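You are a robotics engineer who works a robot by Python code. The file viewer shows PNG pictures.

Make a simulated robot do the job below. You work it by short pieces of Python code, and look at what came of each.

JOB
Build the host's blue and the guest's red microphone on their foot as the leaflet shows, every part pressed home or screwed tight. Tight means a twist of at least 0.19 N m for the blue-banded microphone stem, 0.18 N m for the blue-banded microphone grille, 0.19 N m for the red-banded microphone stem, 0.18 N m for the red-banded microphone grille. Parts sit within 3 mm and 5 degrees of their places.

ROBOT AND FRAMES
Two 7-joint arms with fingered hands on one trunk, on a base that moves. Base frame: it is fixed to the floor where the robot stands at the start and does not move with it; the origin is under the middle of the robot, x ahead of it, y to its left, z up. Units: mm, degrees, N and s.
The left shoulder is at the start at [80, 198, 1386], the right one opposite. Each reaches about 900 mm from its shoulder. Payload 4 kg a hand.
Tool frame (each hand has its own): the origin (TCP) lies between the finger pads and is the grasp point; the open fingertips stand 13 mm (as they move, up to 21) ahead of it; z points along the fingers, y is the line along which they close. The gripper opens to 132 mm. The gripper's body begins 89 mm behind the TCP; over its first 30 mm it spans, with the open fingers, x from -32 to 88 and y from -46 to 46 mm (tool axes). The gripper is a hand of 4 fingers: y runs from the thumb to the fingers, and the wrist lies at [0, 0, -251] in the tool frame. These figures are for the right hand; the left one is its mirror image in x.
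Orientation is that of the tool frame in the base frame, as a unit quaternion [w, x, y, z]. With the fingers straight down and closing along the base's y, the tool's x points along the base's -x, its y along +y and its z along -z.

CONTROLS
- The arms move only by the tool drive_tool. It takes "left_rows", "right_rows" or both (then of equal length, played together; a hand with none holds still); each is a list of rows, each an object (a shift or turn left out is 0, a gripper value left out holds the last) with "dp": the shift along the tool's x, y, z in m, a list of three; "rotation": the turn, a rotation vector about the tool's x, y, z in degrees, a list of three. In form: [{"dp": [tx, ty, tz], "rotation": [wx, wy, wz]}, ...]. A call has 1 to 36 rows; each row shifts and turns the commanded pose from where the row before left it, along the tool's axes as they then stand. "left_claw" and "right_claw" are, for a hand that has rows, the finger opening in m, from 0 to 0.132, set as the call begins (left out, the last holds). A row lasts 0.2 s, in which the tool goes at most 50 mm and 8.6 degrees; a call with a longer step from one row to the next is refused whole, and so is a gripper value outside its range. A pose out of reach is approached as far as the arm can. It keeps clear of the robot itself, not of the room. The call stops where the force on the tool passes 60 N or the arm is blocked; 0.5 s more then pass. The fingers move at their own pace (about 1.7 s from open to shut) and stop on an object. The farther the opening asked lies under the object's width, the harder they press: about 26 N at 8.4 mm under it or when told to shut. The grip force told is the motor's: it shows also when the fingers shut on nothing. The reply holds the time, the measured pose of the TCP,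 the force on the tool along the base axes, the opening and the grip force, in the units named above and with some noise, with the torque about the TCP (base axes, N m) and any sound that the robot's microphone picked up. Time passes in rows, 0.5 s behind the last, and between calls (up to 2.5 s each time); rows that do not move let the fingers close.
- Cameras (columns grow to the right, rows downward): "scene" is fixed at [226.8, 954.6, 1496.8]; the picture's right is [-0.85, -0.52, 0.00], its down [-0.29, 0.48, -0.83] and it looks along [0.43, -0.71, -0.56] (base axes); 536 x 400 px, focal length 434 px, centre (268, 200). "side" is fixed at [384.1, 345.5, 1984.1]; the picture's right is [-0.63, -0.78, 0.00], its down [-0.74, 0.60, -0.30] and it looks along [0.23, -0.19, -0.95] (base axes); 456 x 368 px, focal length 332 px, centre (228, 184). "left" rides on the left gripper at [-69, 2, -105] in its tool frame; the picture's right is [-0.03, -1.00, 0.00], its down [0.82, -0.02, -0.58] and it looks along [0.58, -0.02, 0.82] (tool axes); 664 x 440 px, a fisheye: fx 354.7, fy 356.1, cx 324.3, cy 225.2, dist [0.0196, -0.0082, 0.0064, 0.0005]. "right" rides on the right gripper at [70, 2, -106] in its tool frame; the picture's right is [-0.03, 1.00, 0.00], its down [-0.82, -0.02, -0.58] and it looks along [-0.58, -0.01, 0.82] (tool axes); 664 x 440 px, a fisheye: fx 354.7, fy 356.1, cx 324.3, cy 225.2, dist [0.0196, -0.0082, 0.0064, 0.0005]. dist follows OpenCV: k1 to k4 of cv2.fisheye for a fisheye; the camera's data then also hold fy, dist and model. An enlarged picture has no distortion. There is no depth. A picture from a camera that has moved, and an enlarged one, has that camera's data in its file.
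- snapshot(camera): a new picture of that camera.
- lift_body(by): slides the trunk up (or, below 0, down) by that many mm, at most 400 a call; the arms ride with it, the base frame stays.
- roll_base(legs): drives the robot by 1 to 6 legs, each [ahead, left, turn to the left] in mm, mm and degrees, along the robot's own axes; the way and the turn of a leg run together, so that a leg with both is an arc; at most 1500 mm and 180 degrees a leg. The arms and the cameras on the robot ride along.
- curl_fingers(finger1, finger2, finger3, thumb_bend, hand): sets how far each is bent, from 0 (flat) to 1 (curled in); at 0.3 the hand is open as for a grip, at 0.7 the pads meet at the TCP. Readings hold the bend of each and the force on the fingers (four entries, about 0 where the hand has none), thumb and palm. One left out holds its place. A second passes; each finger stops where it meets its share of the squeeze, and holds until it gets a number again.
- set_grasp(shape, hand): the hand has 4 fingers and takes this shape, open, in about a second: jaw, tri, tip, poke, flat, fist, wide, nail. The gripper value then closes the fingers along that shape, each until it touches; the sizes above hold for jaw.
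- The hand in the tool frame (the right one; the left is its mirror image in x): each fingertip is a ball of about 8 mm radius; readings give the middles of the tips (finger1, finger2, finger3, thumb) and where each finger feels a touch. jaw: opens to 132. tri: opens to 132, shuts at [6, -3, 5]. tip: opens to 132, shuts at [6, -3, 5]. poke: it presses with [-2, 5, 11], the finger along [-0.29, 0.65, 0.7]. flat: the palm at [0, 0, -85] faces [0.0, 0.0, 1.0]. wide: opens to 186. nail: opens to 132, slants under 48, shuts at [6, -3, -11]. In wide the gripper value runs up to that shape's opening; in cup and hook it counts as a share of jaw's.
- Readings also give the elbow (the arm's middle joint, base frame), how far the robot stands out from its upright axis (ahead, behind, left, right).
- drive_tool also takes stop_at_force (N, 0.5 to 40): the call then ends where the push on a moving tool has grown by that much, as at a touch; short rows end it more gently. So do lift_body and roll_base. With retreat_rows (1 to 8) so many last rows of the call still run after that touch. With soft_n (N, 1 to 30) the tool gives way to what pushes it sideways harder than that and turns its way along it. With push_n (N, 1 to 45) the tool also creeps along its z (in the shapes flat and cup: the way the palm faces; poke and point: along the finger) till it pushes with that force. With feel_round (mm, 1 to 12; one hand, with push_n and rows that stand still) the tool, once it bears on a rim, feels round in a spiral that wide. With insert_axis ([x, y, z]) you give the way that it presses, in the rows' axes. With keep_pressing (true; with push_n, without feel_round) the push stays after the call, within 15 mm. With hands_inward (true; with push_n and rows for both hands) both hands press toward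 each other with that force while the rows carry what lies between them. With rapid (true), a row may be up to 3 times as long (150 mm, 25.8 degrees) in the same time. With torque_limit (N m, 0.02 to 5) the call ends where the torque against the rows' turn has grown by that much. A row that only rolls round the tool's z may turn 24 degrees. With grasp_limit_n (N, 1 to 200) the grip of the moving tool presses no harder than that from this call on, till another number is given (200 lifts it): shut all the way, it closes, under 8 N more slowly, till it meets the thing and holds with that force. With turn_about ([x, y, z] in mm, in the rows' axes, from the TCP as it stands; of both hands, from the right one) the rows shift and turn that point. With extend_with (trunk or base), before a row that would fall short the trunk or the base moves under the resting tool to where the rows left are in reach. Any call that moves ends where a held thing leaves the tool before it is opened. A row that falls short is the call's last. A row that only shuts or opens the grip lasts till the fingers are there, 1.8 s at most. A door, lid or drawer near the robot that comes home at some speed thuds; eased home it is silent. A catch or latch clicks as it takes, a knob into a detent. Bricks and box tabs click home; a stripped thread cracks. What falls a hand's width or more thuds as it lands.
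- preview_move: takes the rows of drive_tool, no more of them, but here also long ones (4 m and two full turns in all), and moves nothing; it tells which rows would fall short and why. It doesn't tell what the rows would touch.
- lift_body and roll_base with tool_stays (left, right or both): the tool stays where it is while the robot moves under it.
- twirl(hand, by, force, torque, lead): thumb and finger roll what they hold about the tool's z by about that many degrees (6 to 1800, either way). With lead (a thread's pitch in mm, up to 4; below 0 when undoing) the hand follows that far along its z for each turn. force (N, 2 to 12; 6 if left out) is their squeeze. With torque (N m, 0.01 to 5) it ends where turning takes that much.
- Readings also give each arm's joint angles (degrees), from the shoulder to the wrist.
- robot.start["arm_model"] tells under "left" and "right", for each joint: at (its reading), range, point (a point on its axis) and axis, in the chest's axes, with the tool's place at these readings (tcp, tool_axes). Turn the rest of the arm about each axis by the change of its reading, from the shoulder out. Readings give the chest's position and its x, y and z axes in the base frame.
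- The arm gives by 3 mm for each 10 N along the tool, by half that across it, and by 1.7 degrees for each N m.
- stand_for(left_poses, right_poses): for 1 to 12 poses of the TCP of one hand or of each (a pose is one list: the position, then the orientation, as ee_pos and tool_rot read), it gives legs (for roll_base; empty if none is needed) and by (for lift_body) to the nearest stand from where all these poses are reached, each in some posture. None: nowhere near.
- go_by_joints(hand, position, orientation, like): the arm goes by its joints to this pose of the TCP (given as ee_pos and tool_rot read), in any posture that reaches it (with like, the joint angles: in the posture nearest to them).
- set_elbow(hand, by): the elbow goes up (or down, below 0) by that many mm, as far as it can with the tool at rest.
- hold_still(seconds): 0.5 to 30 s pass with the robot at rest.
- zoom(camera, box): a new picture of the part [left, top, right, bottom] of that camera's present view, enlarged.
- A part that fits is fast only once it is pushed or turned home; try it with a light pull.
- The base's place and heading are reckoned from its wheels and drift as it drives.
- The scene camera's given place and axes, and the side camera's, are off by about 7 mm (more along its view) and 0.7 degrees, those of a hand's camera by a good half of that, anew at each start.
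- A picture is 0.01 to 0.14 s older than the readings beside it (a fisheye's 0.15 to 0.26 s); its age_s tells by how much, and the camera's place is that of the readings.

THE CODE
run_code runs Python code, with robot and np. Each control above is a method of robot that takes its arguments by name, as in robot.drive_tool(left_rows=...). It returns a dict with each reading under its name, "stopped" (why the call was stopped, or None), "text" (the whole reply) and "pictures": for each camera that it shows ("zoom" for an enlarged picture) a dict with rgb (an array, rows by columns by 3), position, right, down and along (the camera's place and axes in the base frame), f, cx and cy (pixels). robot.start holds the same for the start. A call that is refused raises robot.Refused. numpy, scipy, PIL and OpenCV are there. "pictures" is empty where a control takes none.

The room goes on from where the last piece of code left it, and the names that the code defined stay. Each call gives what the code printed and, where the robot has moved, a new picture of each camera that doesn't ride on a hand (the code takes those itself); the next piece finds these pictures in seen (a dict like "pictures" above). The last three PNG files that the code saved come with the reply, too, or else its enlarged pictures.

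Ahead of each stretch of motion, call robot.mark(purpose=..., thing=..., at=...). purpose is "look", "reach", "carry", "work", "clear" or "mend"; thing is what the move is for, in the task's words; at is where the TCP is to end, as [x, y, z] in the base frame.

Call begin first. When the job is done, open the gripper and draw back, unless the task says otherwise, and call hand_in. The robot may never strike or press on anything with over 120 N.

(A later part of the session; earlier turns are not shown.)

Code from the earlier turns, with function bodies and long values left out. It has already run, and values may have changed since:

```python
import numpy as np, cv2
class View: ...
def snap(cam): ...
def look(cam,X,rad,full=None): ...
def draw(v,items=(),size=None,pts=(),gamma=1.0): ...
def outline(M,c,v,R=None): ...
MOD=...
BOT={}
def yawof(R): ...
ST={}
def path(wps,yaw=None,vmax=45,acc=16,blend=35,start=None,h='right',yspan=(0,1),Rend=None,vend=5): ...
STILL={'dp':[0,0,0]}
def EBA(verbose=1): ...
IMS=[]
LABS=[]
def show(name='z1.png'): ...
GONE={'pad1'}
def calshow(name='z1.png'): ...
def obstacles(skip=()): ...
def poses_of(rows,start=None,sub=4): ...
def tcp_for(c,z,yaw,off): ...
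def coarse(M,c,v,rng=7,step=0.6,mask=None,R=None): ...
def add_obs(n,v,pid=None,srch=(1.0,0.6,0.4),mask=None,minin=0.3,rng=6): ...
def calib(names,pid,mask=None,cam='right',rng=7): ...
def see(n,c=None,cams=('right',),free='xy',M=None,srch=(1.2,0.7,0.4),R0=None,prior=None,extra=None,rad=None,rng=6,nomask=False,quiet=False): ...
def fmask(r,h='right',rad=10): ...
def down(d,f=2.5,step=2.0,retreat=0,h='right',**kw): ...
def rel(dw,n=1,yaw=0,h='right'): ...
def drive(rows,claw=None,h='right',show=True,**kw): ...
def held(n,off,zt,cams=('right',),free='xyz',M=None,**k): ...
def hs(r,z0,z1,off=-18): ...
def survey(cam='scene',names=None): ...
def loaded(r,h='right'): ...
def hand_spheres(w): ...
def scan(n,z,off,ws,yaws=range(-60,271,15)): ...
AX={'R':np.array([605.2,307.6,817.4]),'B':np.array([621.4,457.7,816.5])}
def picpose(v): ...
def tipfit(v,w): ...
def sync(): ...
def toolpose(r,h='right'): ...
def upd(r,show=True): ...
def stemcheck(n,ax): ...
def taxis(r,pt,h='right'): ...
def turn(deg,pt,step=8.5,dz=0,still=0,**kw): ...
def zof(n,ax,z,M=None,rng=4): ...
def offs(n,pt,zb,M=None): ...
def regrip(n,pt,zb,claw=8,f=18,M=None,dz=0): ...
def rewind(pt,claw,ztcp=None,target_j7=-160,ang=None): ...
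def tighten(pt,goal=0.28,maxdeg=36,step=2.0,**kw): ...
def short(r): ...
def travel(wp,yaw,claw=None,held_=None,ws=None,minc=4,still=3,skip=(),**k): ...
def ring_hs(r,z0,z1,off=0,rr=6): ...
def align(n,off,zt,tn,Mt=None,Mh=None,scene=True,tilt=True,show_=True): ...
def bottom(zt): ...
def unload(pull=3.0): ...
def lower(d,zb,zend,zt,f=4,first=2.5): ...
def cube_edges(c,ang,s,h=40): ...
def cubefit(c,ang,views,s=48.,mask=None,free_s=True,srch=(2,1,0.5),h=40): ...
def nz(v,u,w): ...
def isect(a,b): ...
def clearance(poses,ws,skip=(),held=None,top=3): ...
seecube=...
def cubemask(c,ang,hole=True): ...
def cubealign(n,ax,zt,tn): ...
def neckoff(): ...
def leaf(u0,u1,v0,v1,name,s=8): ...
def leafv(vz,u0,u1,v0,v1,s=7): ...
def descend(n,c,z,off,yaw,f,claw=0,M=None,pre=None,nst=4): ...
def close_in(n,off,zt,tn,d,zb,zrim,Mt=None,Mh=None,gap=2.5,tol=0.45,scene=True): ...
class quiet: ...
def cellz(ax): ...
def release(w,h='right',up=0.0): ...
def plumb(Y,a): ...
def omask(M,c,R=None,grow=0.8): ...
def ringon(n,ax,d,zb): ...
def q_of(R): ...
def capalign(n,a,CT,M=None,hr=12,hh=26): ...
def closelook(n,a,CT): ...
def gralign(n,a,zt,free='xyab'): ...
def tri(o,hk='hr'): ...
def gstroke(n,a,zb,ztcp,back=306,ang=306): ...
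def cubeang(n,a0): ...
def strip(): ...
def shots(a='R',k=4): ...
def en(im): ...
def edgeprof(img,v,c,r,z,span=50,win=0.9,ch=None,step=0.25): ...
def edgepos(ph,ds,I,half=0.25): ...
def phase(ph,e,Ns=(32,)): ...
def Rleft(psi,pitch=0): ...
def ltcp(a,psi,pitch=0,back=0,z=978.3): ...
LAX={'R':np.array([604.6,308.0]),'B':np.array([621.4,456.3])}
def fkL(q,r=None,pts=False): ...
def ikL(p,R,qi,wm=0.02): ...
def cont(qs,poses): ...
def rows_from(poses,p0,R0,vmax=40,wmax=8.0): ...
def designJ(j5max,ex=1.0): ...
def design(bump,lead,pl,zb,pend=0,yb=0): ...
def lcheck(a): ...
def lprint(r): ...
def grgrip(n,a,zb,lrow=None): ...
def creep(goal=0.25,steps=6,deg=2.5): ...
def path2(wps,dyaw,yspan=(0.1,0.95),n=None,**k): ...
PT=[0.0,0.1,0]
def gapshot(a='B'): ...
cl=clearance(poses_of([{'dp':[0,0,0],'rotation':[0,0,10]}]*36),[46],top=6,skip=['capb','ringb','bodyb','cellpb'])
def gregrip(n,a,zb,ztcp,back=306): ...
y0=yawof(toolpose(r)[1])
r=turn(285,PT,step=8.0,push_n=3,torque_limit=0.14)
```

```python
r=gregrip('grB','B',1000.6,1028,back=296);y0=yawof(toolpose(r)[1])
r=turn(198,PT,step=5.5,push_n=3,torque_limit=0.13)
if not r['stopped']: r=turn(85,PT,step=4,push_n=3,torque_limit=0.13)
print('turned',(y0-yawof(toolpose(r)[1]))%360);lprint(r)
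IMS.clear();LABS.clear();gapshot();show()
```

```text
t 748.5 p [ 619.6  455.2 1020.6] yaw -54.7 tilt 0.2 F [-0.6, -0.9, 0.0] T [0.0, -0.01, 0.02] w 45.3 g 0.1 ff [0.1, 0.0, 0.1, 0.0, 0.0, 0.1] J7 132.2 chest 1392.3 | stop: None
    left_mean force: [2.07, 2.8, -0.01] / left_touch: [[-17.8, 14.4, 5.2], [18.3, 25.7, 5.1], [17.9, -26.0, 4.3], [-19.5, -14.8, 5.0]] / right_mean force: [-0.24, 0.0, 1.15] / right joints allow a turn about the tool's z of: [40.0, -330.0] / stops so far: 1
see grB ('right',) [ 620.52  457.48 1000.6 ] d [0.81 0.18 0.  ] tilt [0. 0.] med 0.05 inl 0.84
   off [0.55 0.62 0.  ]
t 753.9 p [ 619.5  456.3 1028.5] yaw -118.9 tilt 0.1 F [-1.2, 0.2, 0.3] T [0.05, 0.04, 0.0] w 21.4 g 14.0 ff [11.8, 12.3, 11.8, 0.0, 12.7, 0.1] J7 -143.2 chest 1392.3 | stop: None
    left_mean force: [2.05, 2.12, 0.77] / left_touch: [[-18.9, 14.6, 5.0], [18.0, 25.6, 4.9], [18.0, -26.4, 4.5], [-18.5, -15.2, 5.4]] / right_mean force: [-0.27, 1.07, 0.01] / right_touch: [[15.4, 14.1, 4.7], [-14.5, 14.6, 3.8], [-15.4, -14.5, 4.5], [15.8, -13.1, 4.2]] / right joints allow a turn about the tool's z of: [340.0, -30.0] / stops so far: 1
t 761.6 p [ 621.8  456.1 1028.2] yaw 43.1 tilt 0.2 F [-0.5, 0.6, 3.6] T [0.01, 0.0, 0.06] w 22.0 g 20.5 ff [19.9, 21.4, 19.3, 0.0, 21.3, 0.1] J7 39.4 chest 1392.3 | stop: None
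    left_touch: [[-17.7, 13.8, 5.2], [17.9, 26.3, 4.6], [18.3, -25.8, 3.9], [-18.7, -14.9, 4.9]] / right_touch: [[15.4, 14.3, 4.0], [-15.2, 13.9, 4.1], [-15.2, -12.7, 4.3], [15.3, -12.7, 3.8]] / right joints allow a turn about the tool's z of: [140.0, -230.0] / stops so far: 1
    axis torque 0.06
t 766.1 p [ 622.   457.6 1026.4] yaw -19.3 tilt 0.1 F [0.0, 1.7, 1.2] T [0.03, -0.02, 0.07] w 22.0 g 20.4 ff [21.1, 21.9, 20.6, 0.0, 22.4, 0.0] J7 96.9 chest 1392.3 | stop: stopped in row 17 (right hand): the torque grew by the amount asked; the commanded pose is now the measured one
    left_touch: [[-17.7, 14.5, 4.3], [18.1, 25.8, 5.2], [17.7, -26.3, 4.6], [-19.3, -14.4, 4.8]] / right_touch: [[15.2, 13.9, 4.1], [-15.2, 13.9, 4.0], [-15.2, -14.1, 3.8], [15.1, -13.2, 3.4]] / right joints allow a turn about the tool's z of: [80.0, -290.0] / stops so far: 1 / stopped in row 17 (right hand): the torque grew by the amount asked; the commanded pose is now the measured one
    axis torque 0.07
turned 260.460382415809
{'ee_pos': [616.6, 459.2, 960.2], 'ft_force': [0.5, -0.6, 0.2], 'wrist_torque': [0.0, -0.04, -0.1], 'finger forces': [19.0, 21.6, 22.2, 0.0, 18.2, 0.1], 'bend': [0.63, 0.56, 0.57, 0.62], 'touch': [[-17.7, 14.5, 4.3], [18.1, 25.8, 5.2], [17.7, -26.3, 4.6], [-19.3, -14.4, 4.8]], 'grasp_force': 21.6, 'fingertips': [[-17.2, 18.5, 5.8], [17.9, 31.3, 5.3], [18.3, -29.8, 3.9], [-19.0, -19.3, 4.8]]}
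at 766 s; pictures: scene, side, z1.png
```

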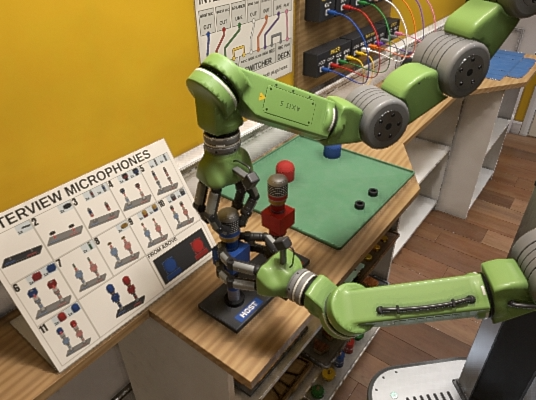

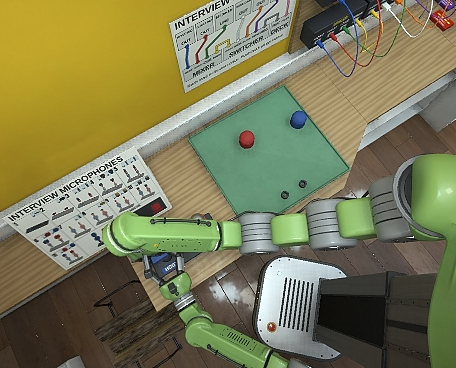

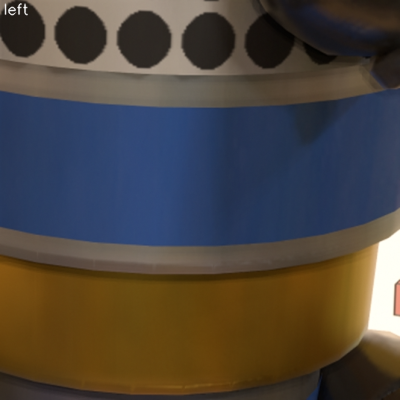

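```python
r=drive([{'rotation':[0,0,1.25]}]*8,torque_limit=0.3);print(taxis(r,PT),r['left_wrist_torque'])
creep(goal=0.25,steps=5,deg=2.5)
```

```text
t 769.0 p [ 621.4  457.1 1026.7] yaw -28.9 tilt 0.1 F [0.3, 1.1, 1.1] T [0.01, 0.05, 0.24] w 22.0 g 19.2 ff [23.0, 21.1, 22.8, 0.1, 22.4, 0.0] J7 105.8 chest 1392.3 | stop: None
    left_touch: [[-18.2, 13.7, 6.1], [17.7, 26.0, 4.8], [17.4, -25.6, 3.6], [-19.5, -15.5, 4.0]] / right_touch: [[14.8, 13.6, 4.8], [-15.0, 14.3, 3.9], [-15.2, -14.2, 5.1], [14.9, -13.8, 4.2]] / right joints allow a turn about the tool's z of: [70.0, -300.0] / stops so far: 1
0.24 [0.01, -0.01, -0.13]
yaw -31.4 torque 0.22 0.23 left Tz -0.16 F [-2.16, -0.31, 0.65] None None None
yaw -33.8 torque 0.26 0.27 left Tz -0.14 F [-0.31, 1.74, 0.67] None None None
at 772 s; pictures: scene, side
```

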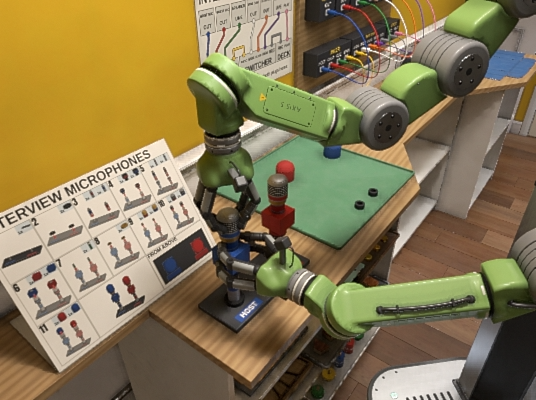

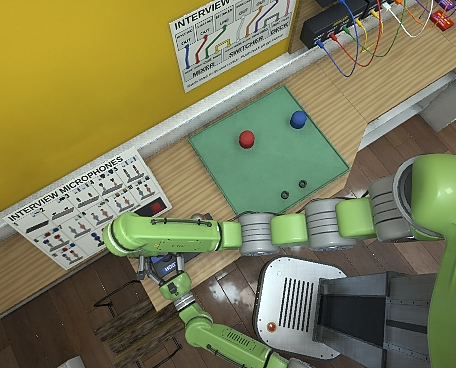

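```python
robot.mark(purpose='clear',thing='blue-banded grille and body',at=[621.5,456.5,1090])
r=upd(robot.drive_tool(left_rows=[STILL]*2,left_claw=0.085));lprint(r)
r=release(50);lprint(r);BOT['grb']=np.r_[AX['B'][:2],1000.1]
IMS.clear();LABS.clear()
for cams in (('scene',),('right',)):
    try: seecube('cubeb',BOT['cubeb'],83.6,cams=cams)
    except Exception as e: print(cams,e)
show()
def walk(o,d=0,nm=''):
    if isinstance(o,View): yield nm,o
    elif d<3 and isinstance(o,(list,tuple)) and len(o)<200:
        for i,x in enumerate(o): yield from walk(x,d+1,nm+'[%d]'%i)
    elif d<3 and isinstance(o,dict) and len(o)<200:
        for k,x in o.items(): yield from walk(x,d+1,nm+'[%r]'%(k,))
for k,x in list(globals().items()):
    if k in('s0','s1') or k.startswith('__'): continue
    for nm,v in walk(x,0,k):
        uv=np.asarray(v.proj(np.array([[604.9,307.9,865.]])))[0]
        if 0<uv[0]<v.rgb.shape[1] and 0<uv[1]<v.rgb.shape[0]: print(nm,v.cam,round(v.f))
```

```text
t 774.4 p [ 621.   457.1 1026.5] yaw -34.0 tilt 0.3 F [0.9, 2.5, 0.9] T [0.06, 0.02, 0.06] w 21.9 g 19.9 ff [21.7, 22.7, 20.8, 0.0, 22.5, 0.1] J7 110.8 chest 1392.3 | stop: None
    left_mean force: [0.13, 0.06, -0.06] / right_mean force: [0.56, 1.87, 0.64] / right_touch: [[14.5, 13.8, 3.7], [-14.2, 14.0, 5.0], [-15.3, -13.2, 3.7], [15.6, -12.9, 4.1]] / left joints allow a turn about the tool's z of: [160.0, -200.0] / stops so far: 1
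{'ee_pos': [616.7, 459.2, 960.4], 'ft_force': [-0.2, 0.0, 0.1], 'wrist_torque': [0.0, 0.0, 0.03], 'finger forces': [0.0, 0.1, 0.0, 0.1, 0.1, 0.0], 'bend': [0.44, 0.44, 0.44, 0.44], 'touch': None, 'grasp_force': 0.0, 'fingertips': [[-18.4, 50.1, 6.0], [18.2, 51.2, 5.2], [17.6, -50.7, 5.0], [-19.3, -50.3, 5.1]]}
t 776.7 p [ 621.3  457.5 1026.7] yaw -34.1 tilt 0.3 F [-0.4, -0.6, 0.6] T [-0.02, 0.03, 0.0] w 49.3 g 0.1 ff [0.0, 0.0, 0.0, 0.1, 0.0, 0.0] J7 111.1 chest 1392.3 | stop: None
    left_mean force: [-0.11, -0.1, -0.1] / right_mean force: [0.28, 0.37, 0.21] / right joints allow a turn about the tool's z of: [60.0, -310.0] / stops so far: 1
{'ee_pos': [616.8, 459.0, 960.5], 'ft_force': [0.2, -0.4, 0.0], 'wrist_torque': [-0.02, -0.02, -0.02], 'finger forces': [0.1, 0.0, 0.0, 0.1, 0.0, 0.0], 'bend': [0.44, 0.44, 0.44, 0.44], 'touch': None, 'grasp_force': 0.0, 'fingertips': [[-18.4, 50.1, 6.0], [18.2, 51.2, 5.2], [17.6, -50.7, 5.0], [-19.3, -50.3, 5.1]]}
cube cubeb hole [620.96 456.13 925.5 ] 0.55 edges [621.03 456.2  925.5 ] angle 84.8 med 0.05
cube cubeb hole [621.11 459.27 925.5 ] 0.5 edges [621.7  459.27 925.5 ] angle 84.6 med 0.02
vA right 355
VW['B'] scene 2584
VW['E'] scene 1827
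VW['F'] side 1530
OBS[10][1] scene 2584
OBS[12][1] scene 2584
OBS[14][1] scene 2584
OBS[16][1] scene 2584
OBS[28][1] scene 1827
OBS[29][1] side 1530
OBS[30][1] scene 1827
OBS[31][1] side 1530
OBS[32][1] scene 1827
OBS[33][1] side 1530
OBS[34][1] scene 1827
OBS[35][1] side 1530
OBS[36][1] scene 1827
OBS[37][1] side 1530
OBS[38][1] scene 1827
OBS[39][1] side 1530
OBS[44][1] right 355
OBS[45][1] right 355
OBS[46][1] right 355
OBS[47][1] right 355
OBS[48][1] right 355
OBS[49][1] right 355
OBS[50][1] right 355
OBS[51][1] right 355
OBS[52][1] right 355
OBS[53][1] right 355
ST['v'] right 355
EV[12][1] scene 2584
EV[14][1] scene 2584
EV[16][1] scene 2584
EV[18][1] scene 2584
EV[32][1] scene 1827
EV[33][1] side 1530
EV[34][1] scene 1827
EV[35][1] side 1530
vB right 355
vB2 right 355
ED[12][1] scene 2584
ED[14][1] scene 2584
ED[16][1] scene 2584
ED[18][1] scene 2584
ED[74][1] scene 1827
ED[75][1] side 1530
ED[76][1] scene 1827
ED[77][1] side 1530
vC right 355
fd side 332
at 777 s; pictures: scene, side, z1.png
```

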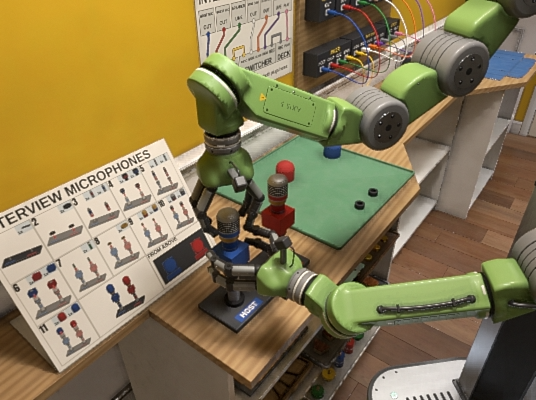

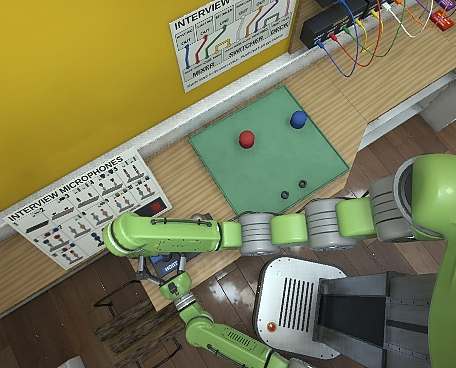

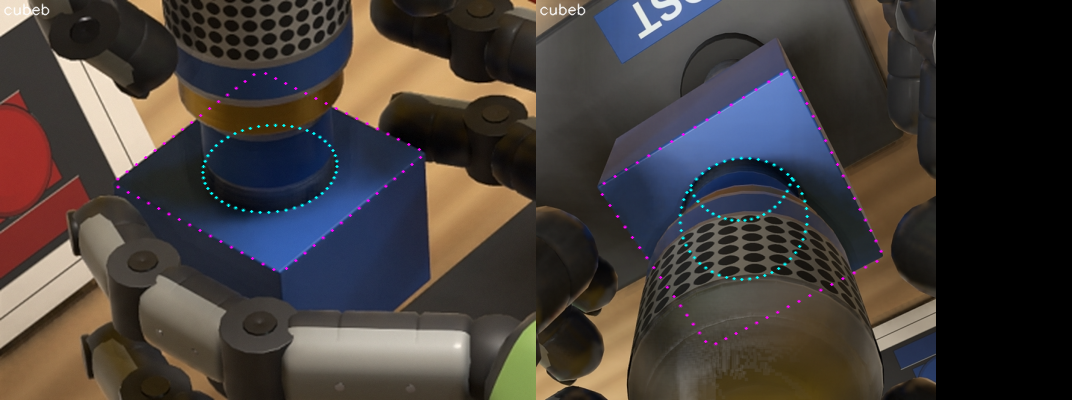

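```python
IMS.clear();LABS.clear()
vs=snap('side') if 'snap' in globals() else None
vs=vs if isinstance(vs,View) else vs[0]
for uv in ((165,308),(270,230),(215,271),(120,240)): print(uv,np.round(vs.onz(uv,800),0))
c,_,_=see('foamR',cams=('scene','side'));IMS.clear();LABS.clear()
p=toolpose(ST['r'])[0];pL,RL=toolpose(ST['r'],'left')
wp=[[p[0],p[1],1085],[715,345,1082],[770,120,1000],[783.5,-36.8,915]]
rr=path(wp,10,blend=30,yspan=(0.12,0.92),vmax=34)
print(clearance(poses_of(rr),[50,68],top=4))
PS=-16;tS=ltcp('R',PS,0,0,z=880)
lw=[pL-RL[:,2]*112,ltcp('R',PS,0,108,z=884),tS]
lr=path(lw,None,h='left',Rend=Rleft(PS),blend=25,vmax=28,acc=10,yspan=(0.25,0.7))
n=max(len(rr),len(lr));rr=rr+[STILL]*(n-len(rr));lr=lr+[STILL]*(n-len(lr))
t=robot.preview_move(left_rows=lr,right_rows=rr)['text'];print(n,t)
q,e=ikL(tS,Rleft(PS),ST['r']['left_joint angles'],0.01);print(q.round(0),e,fkL(q,pts=True)[2].round(0))
```

```text
(165, 308) [[489. 556. 800.]]
(270, 230) [[469. 114. 800.]]
(215, 271) [[479. 353. 800.]]
(120, 240) [[772. 551. 800.]]
see foamR ('scene', 'side') [783.71 -36.91 806.99] d [ 0.22 -0.14  0.  ] tilt [0. 0.] med 0.05 inl 0.51
[('grb', 5.6), ('capb', 15.3), ('bodyb', 17.6), ('ringb', 18.4)]
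21 every row is in reach
left fingertips at the last pose, as now bent (base frame): [[619.0, 356.0, 880.0], [619.0, 357.0, 844.0], [590.0, 259.0, 844.0], [590.0, 260.0, 881.0]]
right fingertips at the last pose, as now bent (base frame): [[757.0, -7.0, 910.0], [792.0, -1.0, 910.0], [803.0, -66.0, 909.0], [767.0, -72.0, 909.0]]
[-29.   8.   3.  45. 151. -50. -44.] 0.00046730734125361323 [[  48.  318. 1492.]
 [  48.  317. 1392.]
 [  70.  322. 1226.]
 [ 134.  334. 1067.]
 [ 192.  346.  981.]
 [ 359.  379.  862.]
 [ 426.  359.  862.]]
at 777 s; pictures: scene, side, 2241_zoom.png, 2243_zoom.png
```

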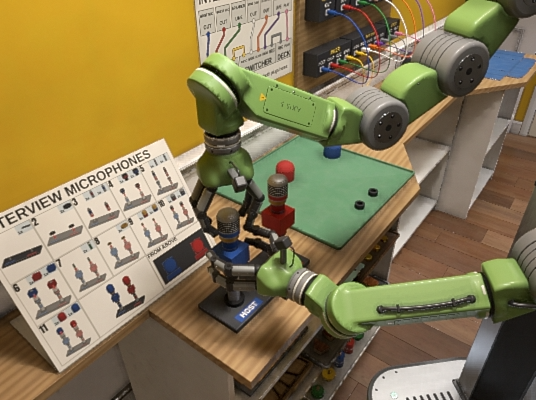

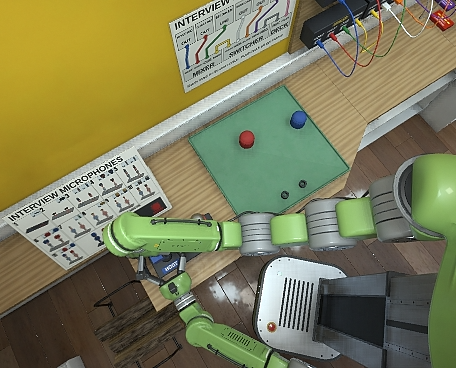

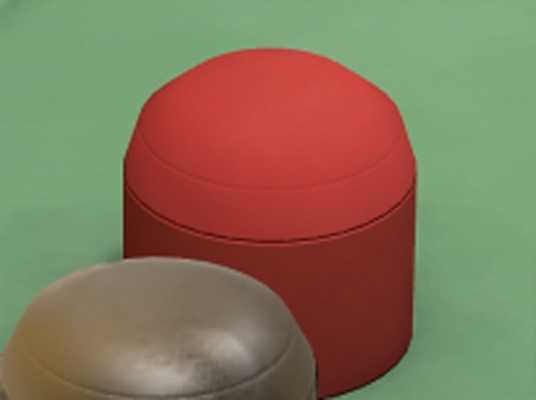

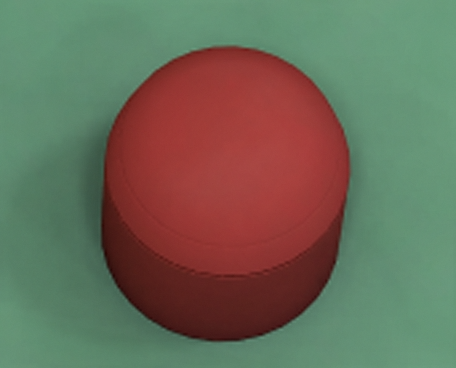

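```python
PS=-20;tS=ltcp('R',PS,0,0,z=880);tS[:2]+=[0.3,0.2]
lw=[pL-RL[:,2]*112,ltcp('R',PS,0,108,z=884),tS]
lr=path(lw,None,h='left',Rend=Rleft(PS),blend=25,vmax=28,acc=10,yspan=(0.25,0.7))
rr=path(wp,10,blend=30,yspan=(0.12,0.92),vmax=34)
n=max(len(rr),len(lr));rr=rr+[STILL]*(n-len(rr));lr=lr+[STILL]*(n-len(lr))
t=robot.preview_move(left_rows=lr,right_rows=rr)['text'];assert t.startswith('every'),t
robot.mark(purpose='mend',thing="recheck the red-banded stem after its stack slipped (right hand: reach for the red windscreen)",at=tS.tolist())
r=upd(robot.drive_tool(left_rows=lr+[STILL]*3,right_rows=rr+[STILL]*3,right_claw=0.068));lprint(r);print(r['left_joint angles'])
pL,RL=toolpose(r,'left');tips=np.array([pL+RL@np.array(f) for f in r['left_fingertips']]);print(tips.round(1))
c,_,_=see('foamR',rng=6)
cs,_,_=see('stemr',cams=('left',),free='xy',rng=6);print('stem in left tool',(RL.T@(cs-pL)).round(1))
for cam in ('scene','left'):
    v=look(cam,np.r_[LAX['R'],862],70);IMS.append(draw(v,[outline(MOD['stem'],BOT['stemr'],v)],500));LABS.append(cam)
show()
```

```text
t 782.4 p [782.2 -37.6 915.4] yaw 9.4 tilt 0.2 F [0.3, 0.4, -0.2] T [0.0, 0.02, -0.03] w 67.3 g 0.0 ff [0.0, 0.0, 0.0, 0.1, 0.0, 0.0] J7 35.3 chest 1393.3 | stop: None
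    left_mean force: [0.04, -0.09, 0.04] / right_mean force: [-0.05, -0.06, 0.05] / left joints allow a turn about the tool's z of: [130.0, -210.0] / right joints allow a turn about the tool's z of: [140.0, -210.0] / stops so far: 1
{'ee_pos': [601.8, 310.8, 861.2], 'ft_force': [-0.4, 0.5, 0.2], 'wrist_torque': [0.06, -0.01, -0.01], 'finger forces': [0.1, 0.0, 0.0, 0.1, 0.0, 0.0], 'bend': [0.44, 0.44, 0.44, 0.44], 'touch': None, 'grasp_force': 0.0, 'fingertips': [[-18.4, 50.1, 6.0], [18.2, 51.2, 5.2], [17.6, -50.7, 5.0], [-19.3, -50.3, 5.1]]}
[-25.8, 11.7, -1.3, 43.9, 145.2, -55.9, -37.0]
[[624.8 355.7 879.7]
 [624.3 357.1 843.1]
 [588.9 261.6 843.5]
 [589.3 261.8 880.4]]
see foamR ('right',) [784.85 -36.96 806.99] d [ 1.36 -0.19  0.  ] tilt [0. 0.] med 0.07 inl 0.83
see stemr ('left',) [610.3  307.41 827.6 ] d [5.5  0.11 0.  ] tilt [0. 0.] med 0.04 inl 0.49
stem in left tool [33.6 -0.3  9.3]
at 782 s; pictures: scene, side
```

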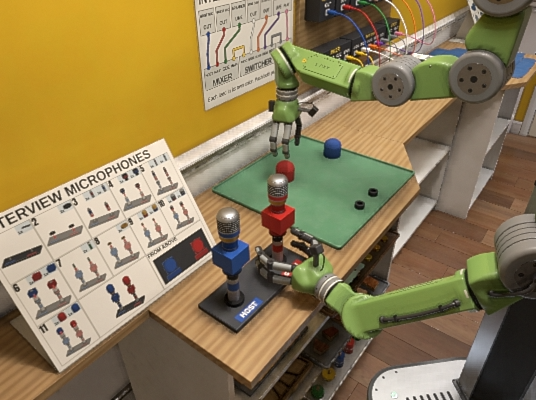

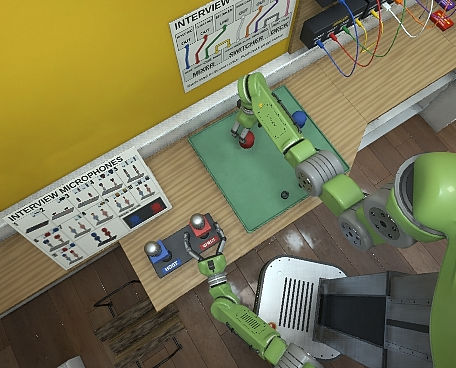

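```python
BOT['foamR']=c.copy();IMS.clear();LABS.clear()
def stemphase():
    out=[]
    vs=[look('left',np.r_[LAX['R'],868],22) for _ in range(2)];im=np.mean([v.rgb.astype(float) for v in vs],0);return im,vs[0]
r=upd(robot.drive_tool(left_rows=[{'dp':[0,-0.0014,-0.0012]}]+[STILL]*7,left_claw=0.008,grasp_limit_n=18));lprint(r)
a0=cubeang('cuber',83)
for cam in ('scene','left'):
    v=look(cam,np.r_[LAX['R'],862],60);IMS.append(draw(v,[],500));LABS.append(cam)
show()
```

```text
t 784.2 p [782.  -37.8 914.8] yaw 9.3 tilt 0.2 F [0.1, -0.2, 0.2] T [0.0, -0.01, -0.01] w 67.3 g 0.0 ff [0.0, 0.0, 0.1, 0.2, 0.0, 0.0] J7 35.3 chest 1392.1 | stop: None
    left_mean force: [0.23, 0.44, 0.41] / left_touch: [[-17.6, 11.7, 5.9], [17.4, 11.8, 4.0], [17.5, -11.5, 4.4], [-19.3, -12.0, 4.4]] / right_mean force: [-0.24, -0.14, 0.08] / left joints allow a turn about the tool's z of: [130.0, -210.0] / stops so far: 1
{'ee_pos': [601.6, 309.1, 861.3], 'ft_force': [3.0, 0.4, 0.2], 'wrist_torque': [-0.06, 0.04, 0.0], 'finger forces': [16.6, 16.6, 16.7, 0.1, 13.9, 0.1], 'bend': [0.65, 0.65, 0.65, 0.63], 'touch': [[-17.6, 11.7, 5.9], [17.4, 11.8, 4.0], [17.5, -11.5, 4.4], [-19.3, -12.0, 4.4]], 'grasp_force': 17.8, 'fingertips': [[-18.3, 16.7, 5.3], [18.3, 17.1, 5.2], [18.2, -16.3, 4.9], [-19.2, -17.8, 4.1]]}
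cube cuber hole [603.42 307.98 926.2 ] 0.51 edges [603.32 308.11 926.2 ] angle 82.99 med 0.02
at 784 s; pictures: scene, side, z1.png
```

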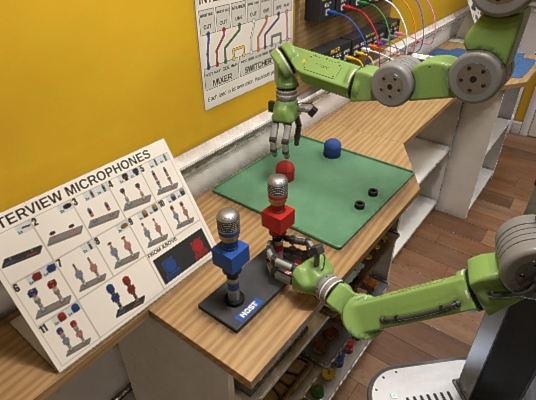

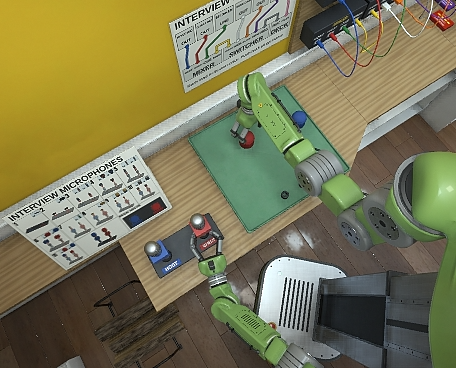

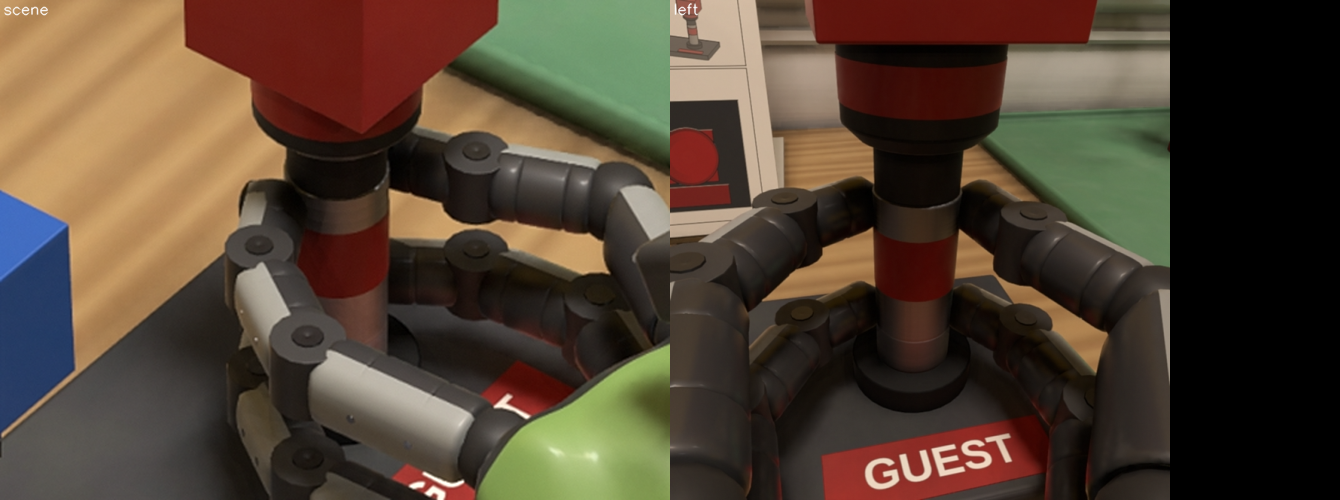

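```python
for i in range(6):
    r=upd(robot.drive_tool(left_rows=[{'rotation':[1.0,0,0]}]*3,turn_about=[0,0,4.7],torque_limit=0.3),False)
    t1=taxis(r,[0,0,4.7],'left');r2=upd(robot.hold_still(seconds=0.5),False);t2=taxis(r2,[0,0,4.7],'left')
    print('psi',np.degrees(np.arctan2(*toolpose(r,'left')[1][[1,0],2])).round(1),'torque',t1,t2,r2['left_mean force'],r['stopped'],r.get('heard'),'cube',round(cubeang('cuber',83),2))
    if (t1+t2)/2>=0.235: break
```

```text
cube cuber hole [603.41 308.01 926.2 ] 0.51 edges [603.31 308.12 926.2 ] angle 82.82 med 0.02
psi -22.9 torque 0.119 0.129 [4.38, 2.93, -0.07] None None cube 82.82
cube cuber hole [603.4  308.02 926.2 ] 0.47 edges [603.28 308.11 926.2 ] angle 82.55 med 0.03
psi -25.8 torque 0.186 0.194 [5.68, 3.44, -0.15] None None cube 82.55
cube cuber hole [603.39 307.98 926.2 ] 0.57 edges [603.29 308.11 926.2 ] angle 82.32 med 0.02
psi -28.7 torque 0.274 0.246 [5.79, 2.71, -0.44] None None cube 82.32
at 788 s; pictures: scene, side, 2272_zoom.png, 2278_zoom.png, 2284_zoom.png
```

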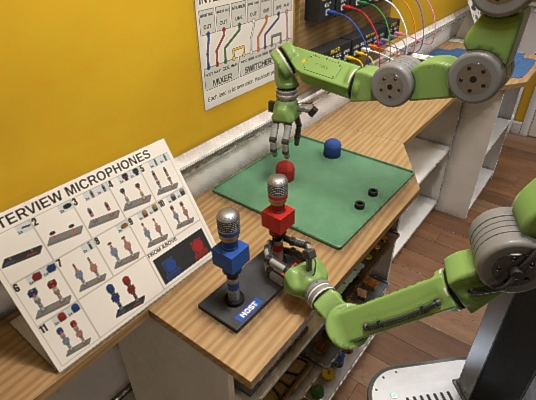

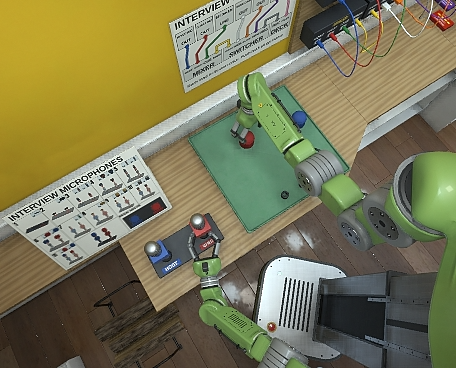

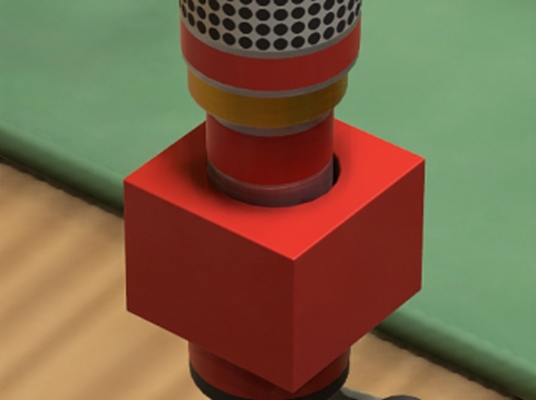

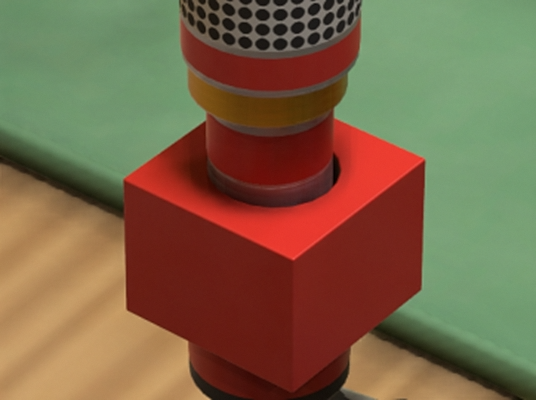

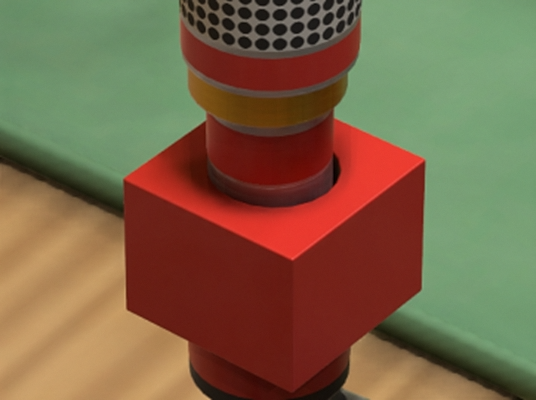

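```python
robot.mark(purpose='clear',thing='red-banded stem',at=[440,395,890])
r=upd(robot.drive_tool(left_rows=[STILL]*2,left_claw=0.07));lprint(r)
assert max(r['left_finger forces'])<1 and r['left_width']>55
robot.mark(purpose='reach',thing='red foam windscreen',at=[c[0],c[1],836])
pL,RL=toolpose(r,'left');p=toolpose(r)[0]
lr=path([pL-RL[:,2]*70,pL-RL[:,2]*185+[0,0,40]],None,h='left',Rend=Rleft(-25),blend=25,vmax=28,acc=10)
rr=path([[c[0],c[1],890],[c[0],c[1],836]],10,blend=4,vmax=20,acc=8)
n=max(len(rr),len(lr));rr=[STILL]*(n-len(rr))+rr;lr=lr+[STILL]*(n-len(lr))
t=robot.preview_move(left_rows=lr,right_rows=rr)['text'];assert t.startswith('every'),t
r=upd(robot.drive_tool(left_rows=lr+[STILL]*3,right_rows=rr+[STILL]*3));print(r['left_ee_pos'])
IMS.clear();LABS.clear()
p,R=toolpose(r);c0=np.r_[p[:2],c[2]];c1,_,_=see('foamR',c0,rng=4);e=R.T@(c1-c0);print(e);show()
```

```text
t 790.8 p [782.3 -38.2 915.4] yaw 9.4 tilt 0.2 F [0.2, -0.2, 0.0] T [-0.01, 0.02, 0.02] w 67.3 g 0.1 ff [0.1, 0.0, 0.0, 0.0, 0.0, 0.0] J7 35.3 chest 1393.7 | stop: None
    left_mean force: [0.02, -0.05, 0.05] / right_mean force: [0.02, 0.09, -0.07] / left joints allow a turn about the tool's z of: [140.0, -210.0] / stops so far: 1
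{'ee_pos': [601.4, 313.0, 862.6], 'ft_force': [-0.2, 0.0, 0.1], 'wrist_torque': [0.03, -0.02, -0.02], 'finger forces': [0.0, 0.0, 0.0, 0.0, 0.0, 0.0], 'bend': [0.49, 0.49, 0.49, 0.49], 'touch': None, 'grasp_force': 0.0, 'fingertips': [[-17.9, 43.7, 4.5], [17.4, 42.0, 4.6], [18.1, -41.8, 4.0], [-19.7, -41.9, 4.6]]}
t 793.5 p [783.1 -36.5 836.4] yaw 10.4 tilt 0.1 F [-0.3, 0.6, 0.6] T [-0.02, 0.03, 0.03] w 67.3 g 0.1 ff [0.0, 0.1, 0.0, 0.0, 0.0, 0.1] J7 41.4 chest 1385.4 | stop: None
    left_mean force: [-0.26, -0.26, 0.02] / right_mean force: [-0.1, -0.25, -0.59] / left joints allow a turn about the tool's z of: [170.0, -170.0] / right joints allow a turn about the tool's z of: [130.0, -220.0] / stops so far: 1
[437.2, 400.4, 902.0]
see foamR ('right',) [784.33 -37.81 806.99] d [ 1.27 -1.32  0.  ] tilt [0. 0.] med 0.05 inl 0.8
[-1.00973292 -1.52805254 -0.0017148 ]
at 794 s; pictures: scene, side, z1.png
```

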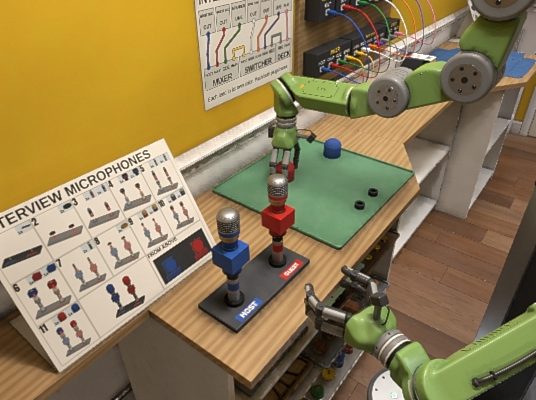

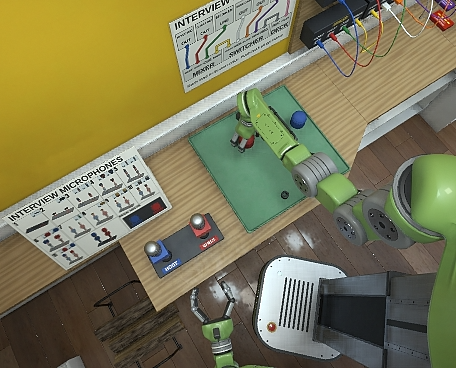

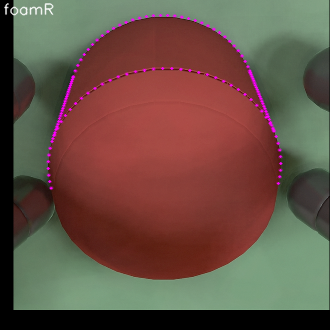

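```python
IMS.clear();LABS.clear()
r=drive([{'dp':[e[0]*.7/1000,e[1]*.7/1000,0]}]+[STILL]*4,claw=25,grasp_limit_n=15)
zt=toolpose(r)[0][2]-c[2];print(zt)
t,c2,R2=held('foamR',0,zt,free='xyab',rng=3,prior=[5,5,2,2]);show();GONE.add('foamR')
p=toolpose(r)[0]
wp=[[p[0]-2,p[1]+3,890],[735,130,1040],[670,250,1104],[604.8,307.8,1104],[604.8,307.8,1090]]
rr=path(wp,32,blend=25,vmax=34,yspan=(0.1,0.9))
print(robot.preview_move(right_rows=rr)['text'][:400]);print(clearance(poses_of(rr),[42],held=ring_hs(28.6,-29,29.5,0),top=4))
```

```text
t 794.9 p [783.7 -37.7 835.7] yaw 10.4 tilt 0.2 F [0.1, -0.6, 0.0] T [0.01, -0.03, 0.0] w 40.9 g 15.1 ff [13.4, 12.0, 13.1, 0.0, 11.4, 0.0] J7 41.2 chest 1385.4 | stop: None
    left_mean force: [-0.02, 0.07, -0.08] / right_mean force: [0.04, -0.04, 0.28] / right_touch: [[16.0, 24.1, 4.3], [-15.3, 23.9, 5.1], [-16.0, -23.6, 5.2], [16.1, -23.1, 5.1]] / right joints allow a turn about the tool's z of: [130.0, -220.0] / stops so far: 1
28.740937896650962
see foamR ('right',) [784.34 -37.2  806.99] d [0.53 0.37 0.  ] tilt [ 0.1 -0.5] med 0.06 inl 0.57
   in tool [-0.59  0.27 28.74] axis [ 0.005  0.002 -1.   ]
right hand would fall short: row 16 (row 16: joint 3, 6 at its end (1 is at the shoulder); short by 31.0 mm and 1.0 degrees; another posture of the arm reaches the last pose; with extend_with the robot looks for a place from which the rows are in reach)
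right fingertips at the last pose, as now bent (base frame): [[575.0, 324.0, 1086.0], [606.0, 343.0, 1085.0], [636.0, 295.0, 1085.0], [604.0, 276.
[('grr', 12.8), ('capr', 28.8), ('cellpr', 42.3), ('bodyr', 51.1)]
at 795 s; pictures: scene, side, z1.png
```

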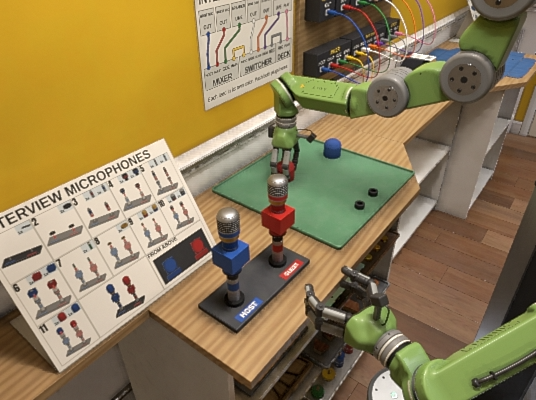

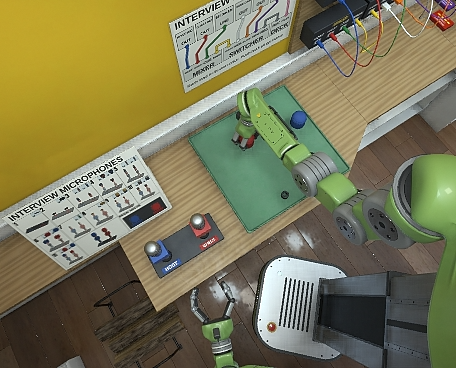

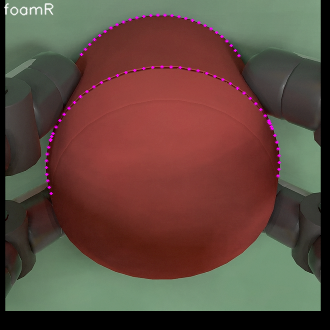

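```python
robot.mark(purpose='carry',thing='red foam windscreen to the guest microphone',at=[604.8,307.8,1035])
r=upd(robot.lift_body(by=42))
p=toolpose(r)[0]
wp=[[p[0]-4,p[1]+8,905],[735,130,1040],[675,260,1102],[604.8,307.8,1102],[604.8,307.8,1090]]
r=travel(wp,32,held_=ring_hs(28.6,-29,29.5,0),blend=25,vmax=32,yspan=(0.05,0.9))
MOD['gr']={'seg':[(0,20.7,0,37)],'occ':[(0,19,37,44)],'circ':[(20.7,0.4),(20.7,10.3)],'h':50}
def foamalign(n,a,zt):
    t,c2,R2=held(n,0,zt,free='xy',rng=3);out={'hc':c2};M=MOD['foam'];ex=omask(M,c2,R2)
    for k,f in dict(hr=lambda:see('gr'+a,extra=ex,rng=3),hb=lambda:see('body'+a,M=MOD['top'],extra=ex,rng=3),sc=lambda:see(n,c2,('scene',),rng=4,M=M,R0=R2),
                    sn=lambda:see('gr'+a,cams=('scene',),extra=ex,rng=3)).items():
        try: out[k]=f()[0]
        except ValueError: print('   ',k,'hidden')
    for u,v in [('hr','hc'),('hb','hc'),('sn','sc')]:
        if u in out and v in out: print(u,'-',v,(out[u]-out[v])[:2].round(2))
    return out
o=foamalign('foamR','r',zt)
try: d=tri(o)
except Exception as ex: print(ex)
show()
```

```text
t 796.0 p [784.  -37.1 878. ] yaw 10.4 tilt 0.3 F [0.2, -1.1, 0.9] T [-0.01, 0.04, -0.04] w 40.9 g 15.0 ff [13.4, 12.1, 13.1, 0.0, 11.4, 0.0] J7 41.4 chest 1428.1 | stop: None
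    right_touch: [[16.4, 23.6, 4.2], [-14.8, 23.9, 5.1], [-16.1, -23.4, 4.8], [15.6, -22.6, 5.3]] / stops so far: 1
   clear [('grr', 12.8), ('capr', 28.8), ('cellpr', 42.3), ('bodyr', 51.1)]
t 801.4 p [ 607.6  309.  1086.9] yaw 31.8 tilt 0.5 F [0.6, 0.4, -0.3] T [-0.01, 0.03, 0.03] w 40.9 g 15.2 ff [14.2, 13.8, 14.3, 0.1, 13.1, 0.1] J7 40.0 chest 1428.4 | stop: None
    left_mean force: [0.07, 0.05, -0.17] / right_mean force: [-0.11, -0.02, -0.25] / right_touch: [[16.3, 22.5, 3.4], [-15.1, 23.7, 4.4], [-15.7, -23.8, 5.3], [15.8, -23.1, 5.1]] / right joints allow a turn about the tool's z of: [140.0, -210.0] / stops so far: 1
see foamR ('right',) [ 608.    309.34 1058.15] d [0.57 0.58 0.  ] tilt [0. 0.] med 0.08 inl 0.52
   in tool [-0.79  0.19 28.73] axis [ 0.008 -0.003 -1.   ]
see grr ('right',) [ 605.64  308.9  1000.3 ] d [0.84 1.6  0.  ] tilt [0. 0.] med 0.06 inl 0.34
see bodyr ('right',) [606.6  308.09 905.4 ] d [1.8  0.79 0.  ] tilt [0. 0.] med 0.12 inl 0.22
see foamR ('scene',) [ 608.11  306.16 1058.15] d [ 0.11 -3.18  0.  ] tilt [0. 0.] med 0.05 inl 0.21
see grr ('scene',) [ 605.02  307.03 1000.3 ] d [ 0.22 -0.27  0.  ] tilt [0. 0.] med 0.06 inl 0.35
hr - hc [-2.36 -0.44]
hb - hc [-1.4  -1.25]
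sn - sc [-3.09  0.87]
=> shift [-2.33 -0.41] res [ 0.1 -0.  -0.   0.6]
at 801 s; pictures: scene, side, z1.png
```

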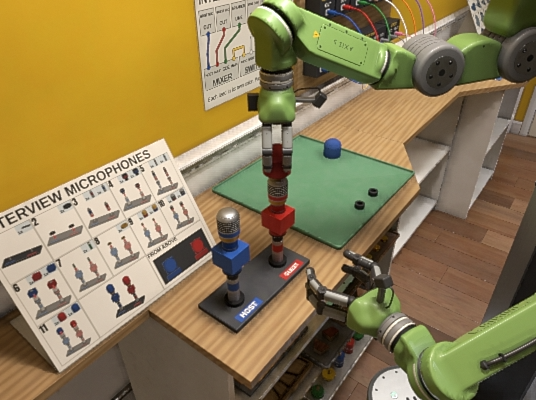

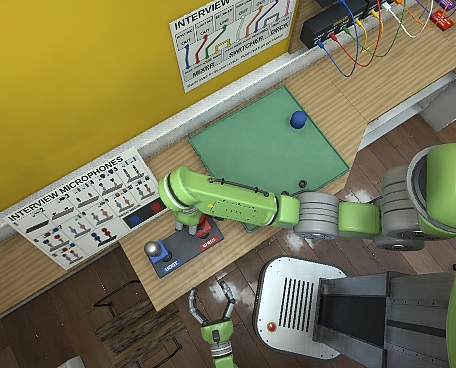

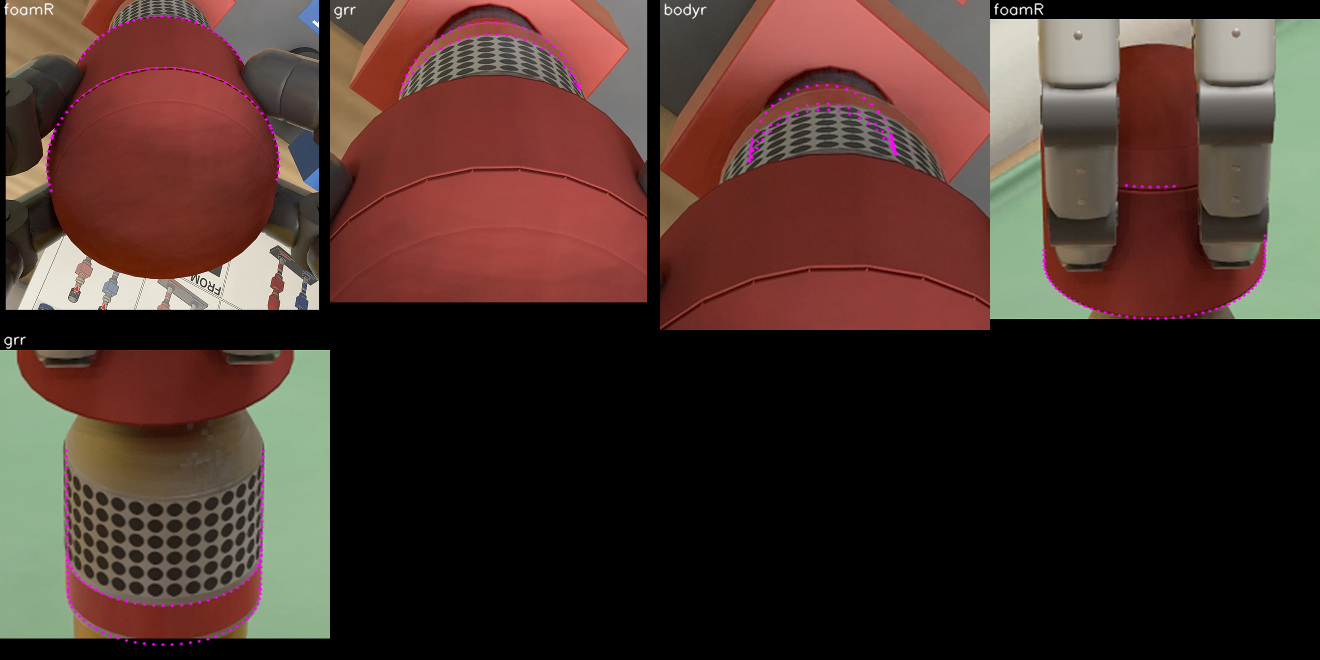

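```python
robot.mark(purpose='work',thing='red foam windscreen over the grille',at=[604.8,307.8,1035])
r=drive(rel([-1.9,-0.3,-5],2)+rel([0,0,-30],7)+rel([0,0,-28],10),stop_at_force=5);print('bottom',bottom(zt))
IMS.clear();LABS.clear()
IMS.append(draw(look('scene',np.r_[AX['R'][:2],1020],50),[],500));LABS.append('scene');show()
```

```text
t 805.3 p [ 603.4  307.  1039.1] yaw 31.8 tilt 0.3 F [0.2, 1.4, 1.5] T [0.04, -0.01, -0.05] w 41.0 g 15.6 ff [14.1, 15.5, 15.7, 0.0, 15.0, 0.0] J7 46.1 chest 1428.3 | stop: stopped in row 17 (right hand): the force on the tool changed by as much as was asked; the commanded pose now lies on the row's line, as far along as the tool got
    right_touch: [[15.7, 23.5, 4.4], [-15.9, 23.4, 5.2], [-15.7, -23.3, 4.8], [14.9, -23.1, 5.9]] / right joints allow a turn about the tool's z of: [140.0, -220.0] / heard: snap / stops so far: 1 / stopped in row 17 (right hand): the force on the tool changed by as much as was asked; the commanded pose now lies on the row's line, as far along as the tool got
bottom 1011.0
at 805 s; pictures: scene, side, z1.png
```

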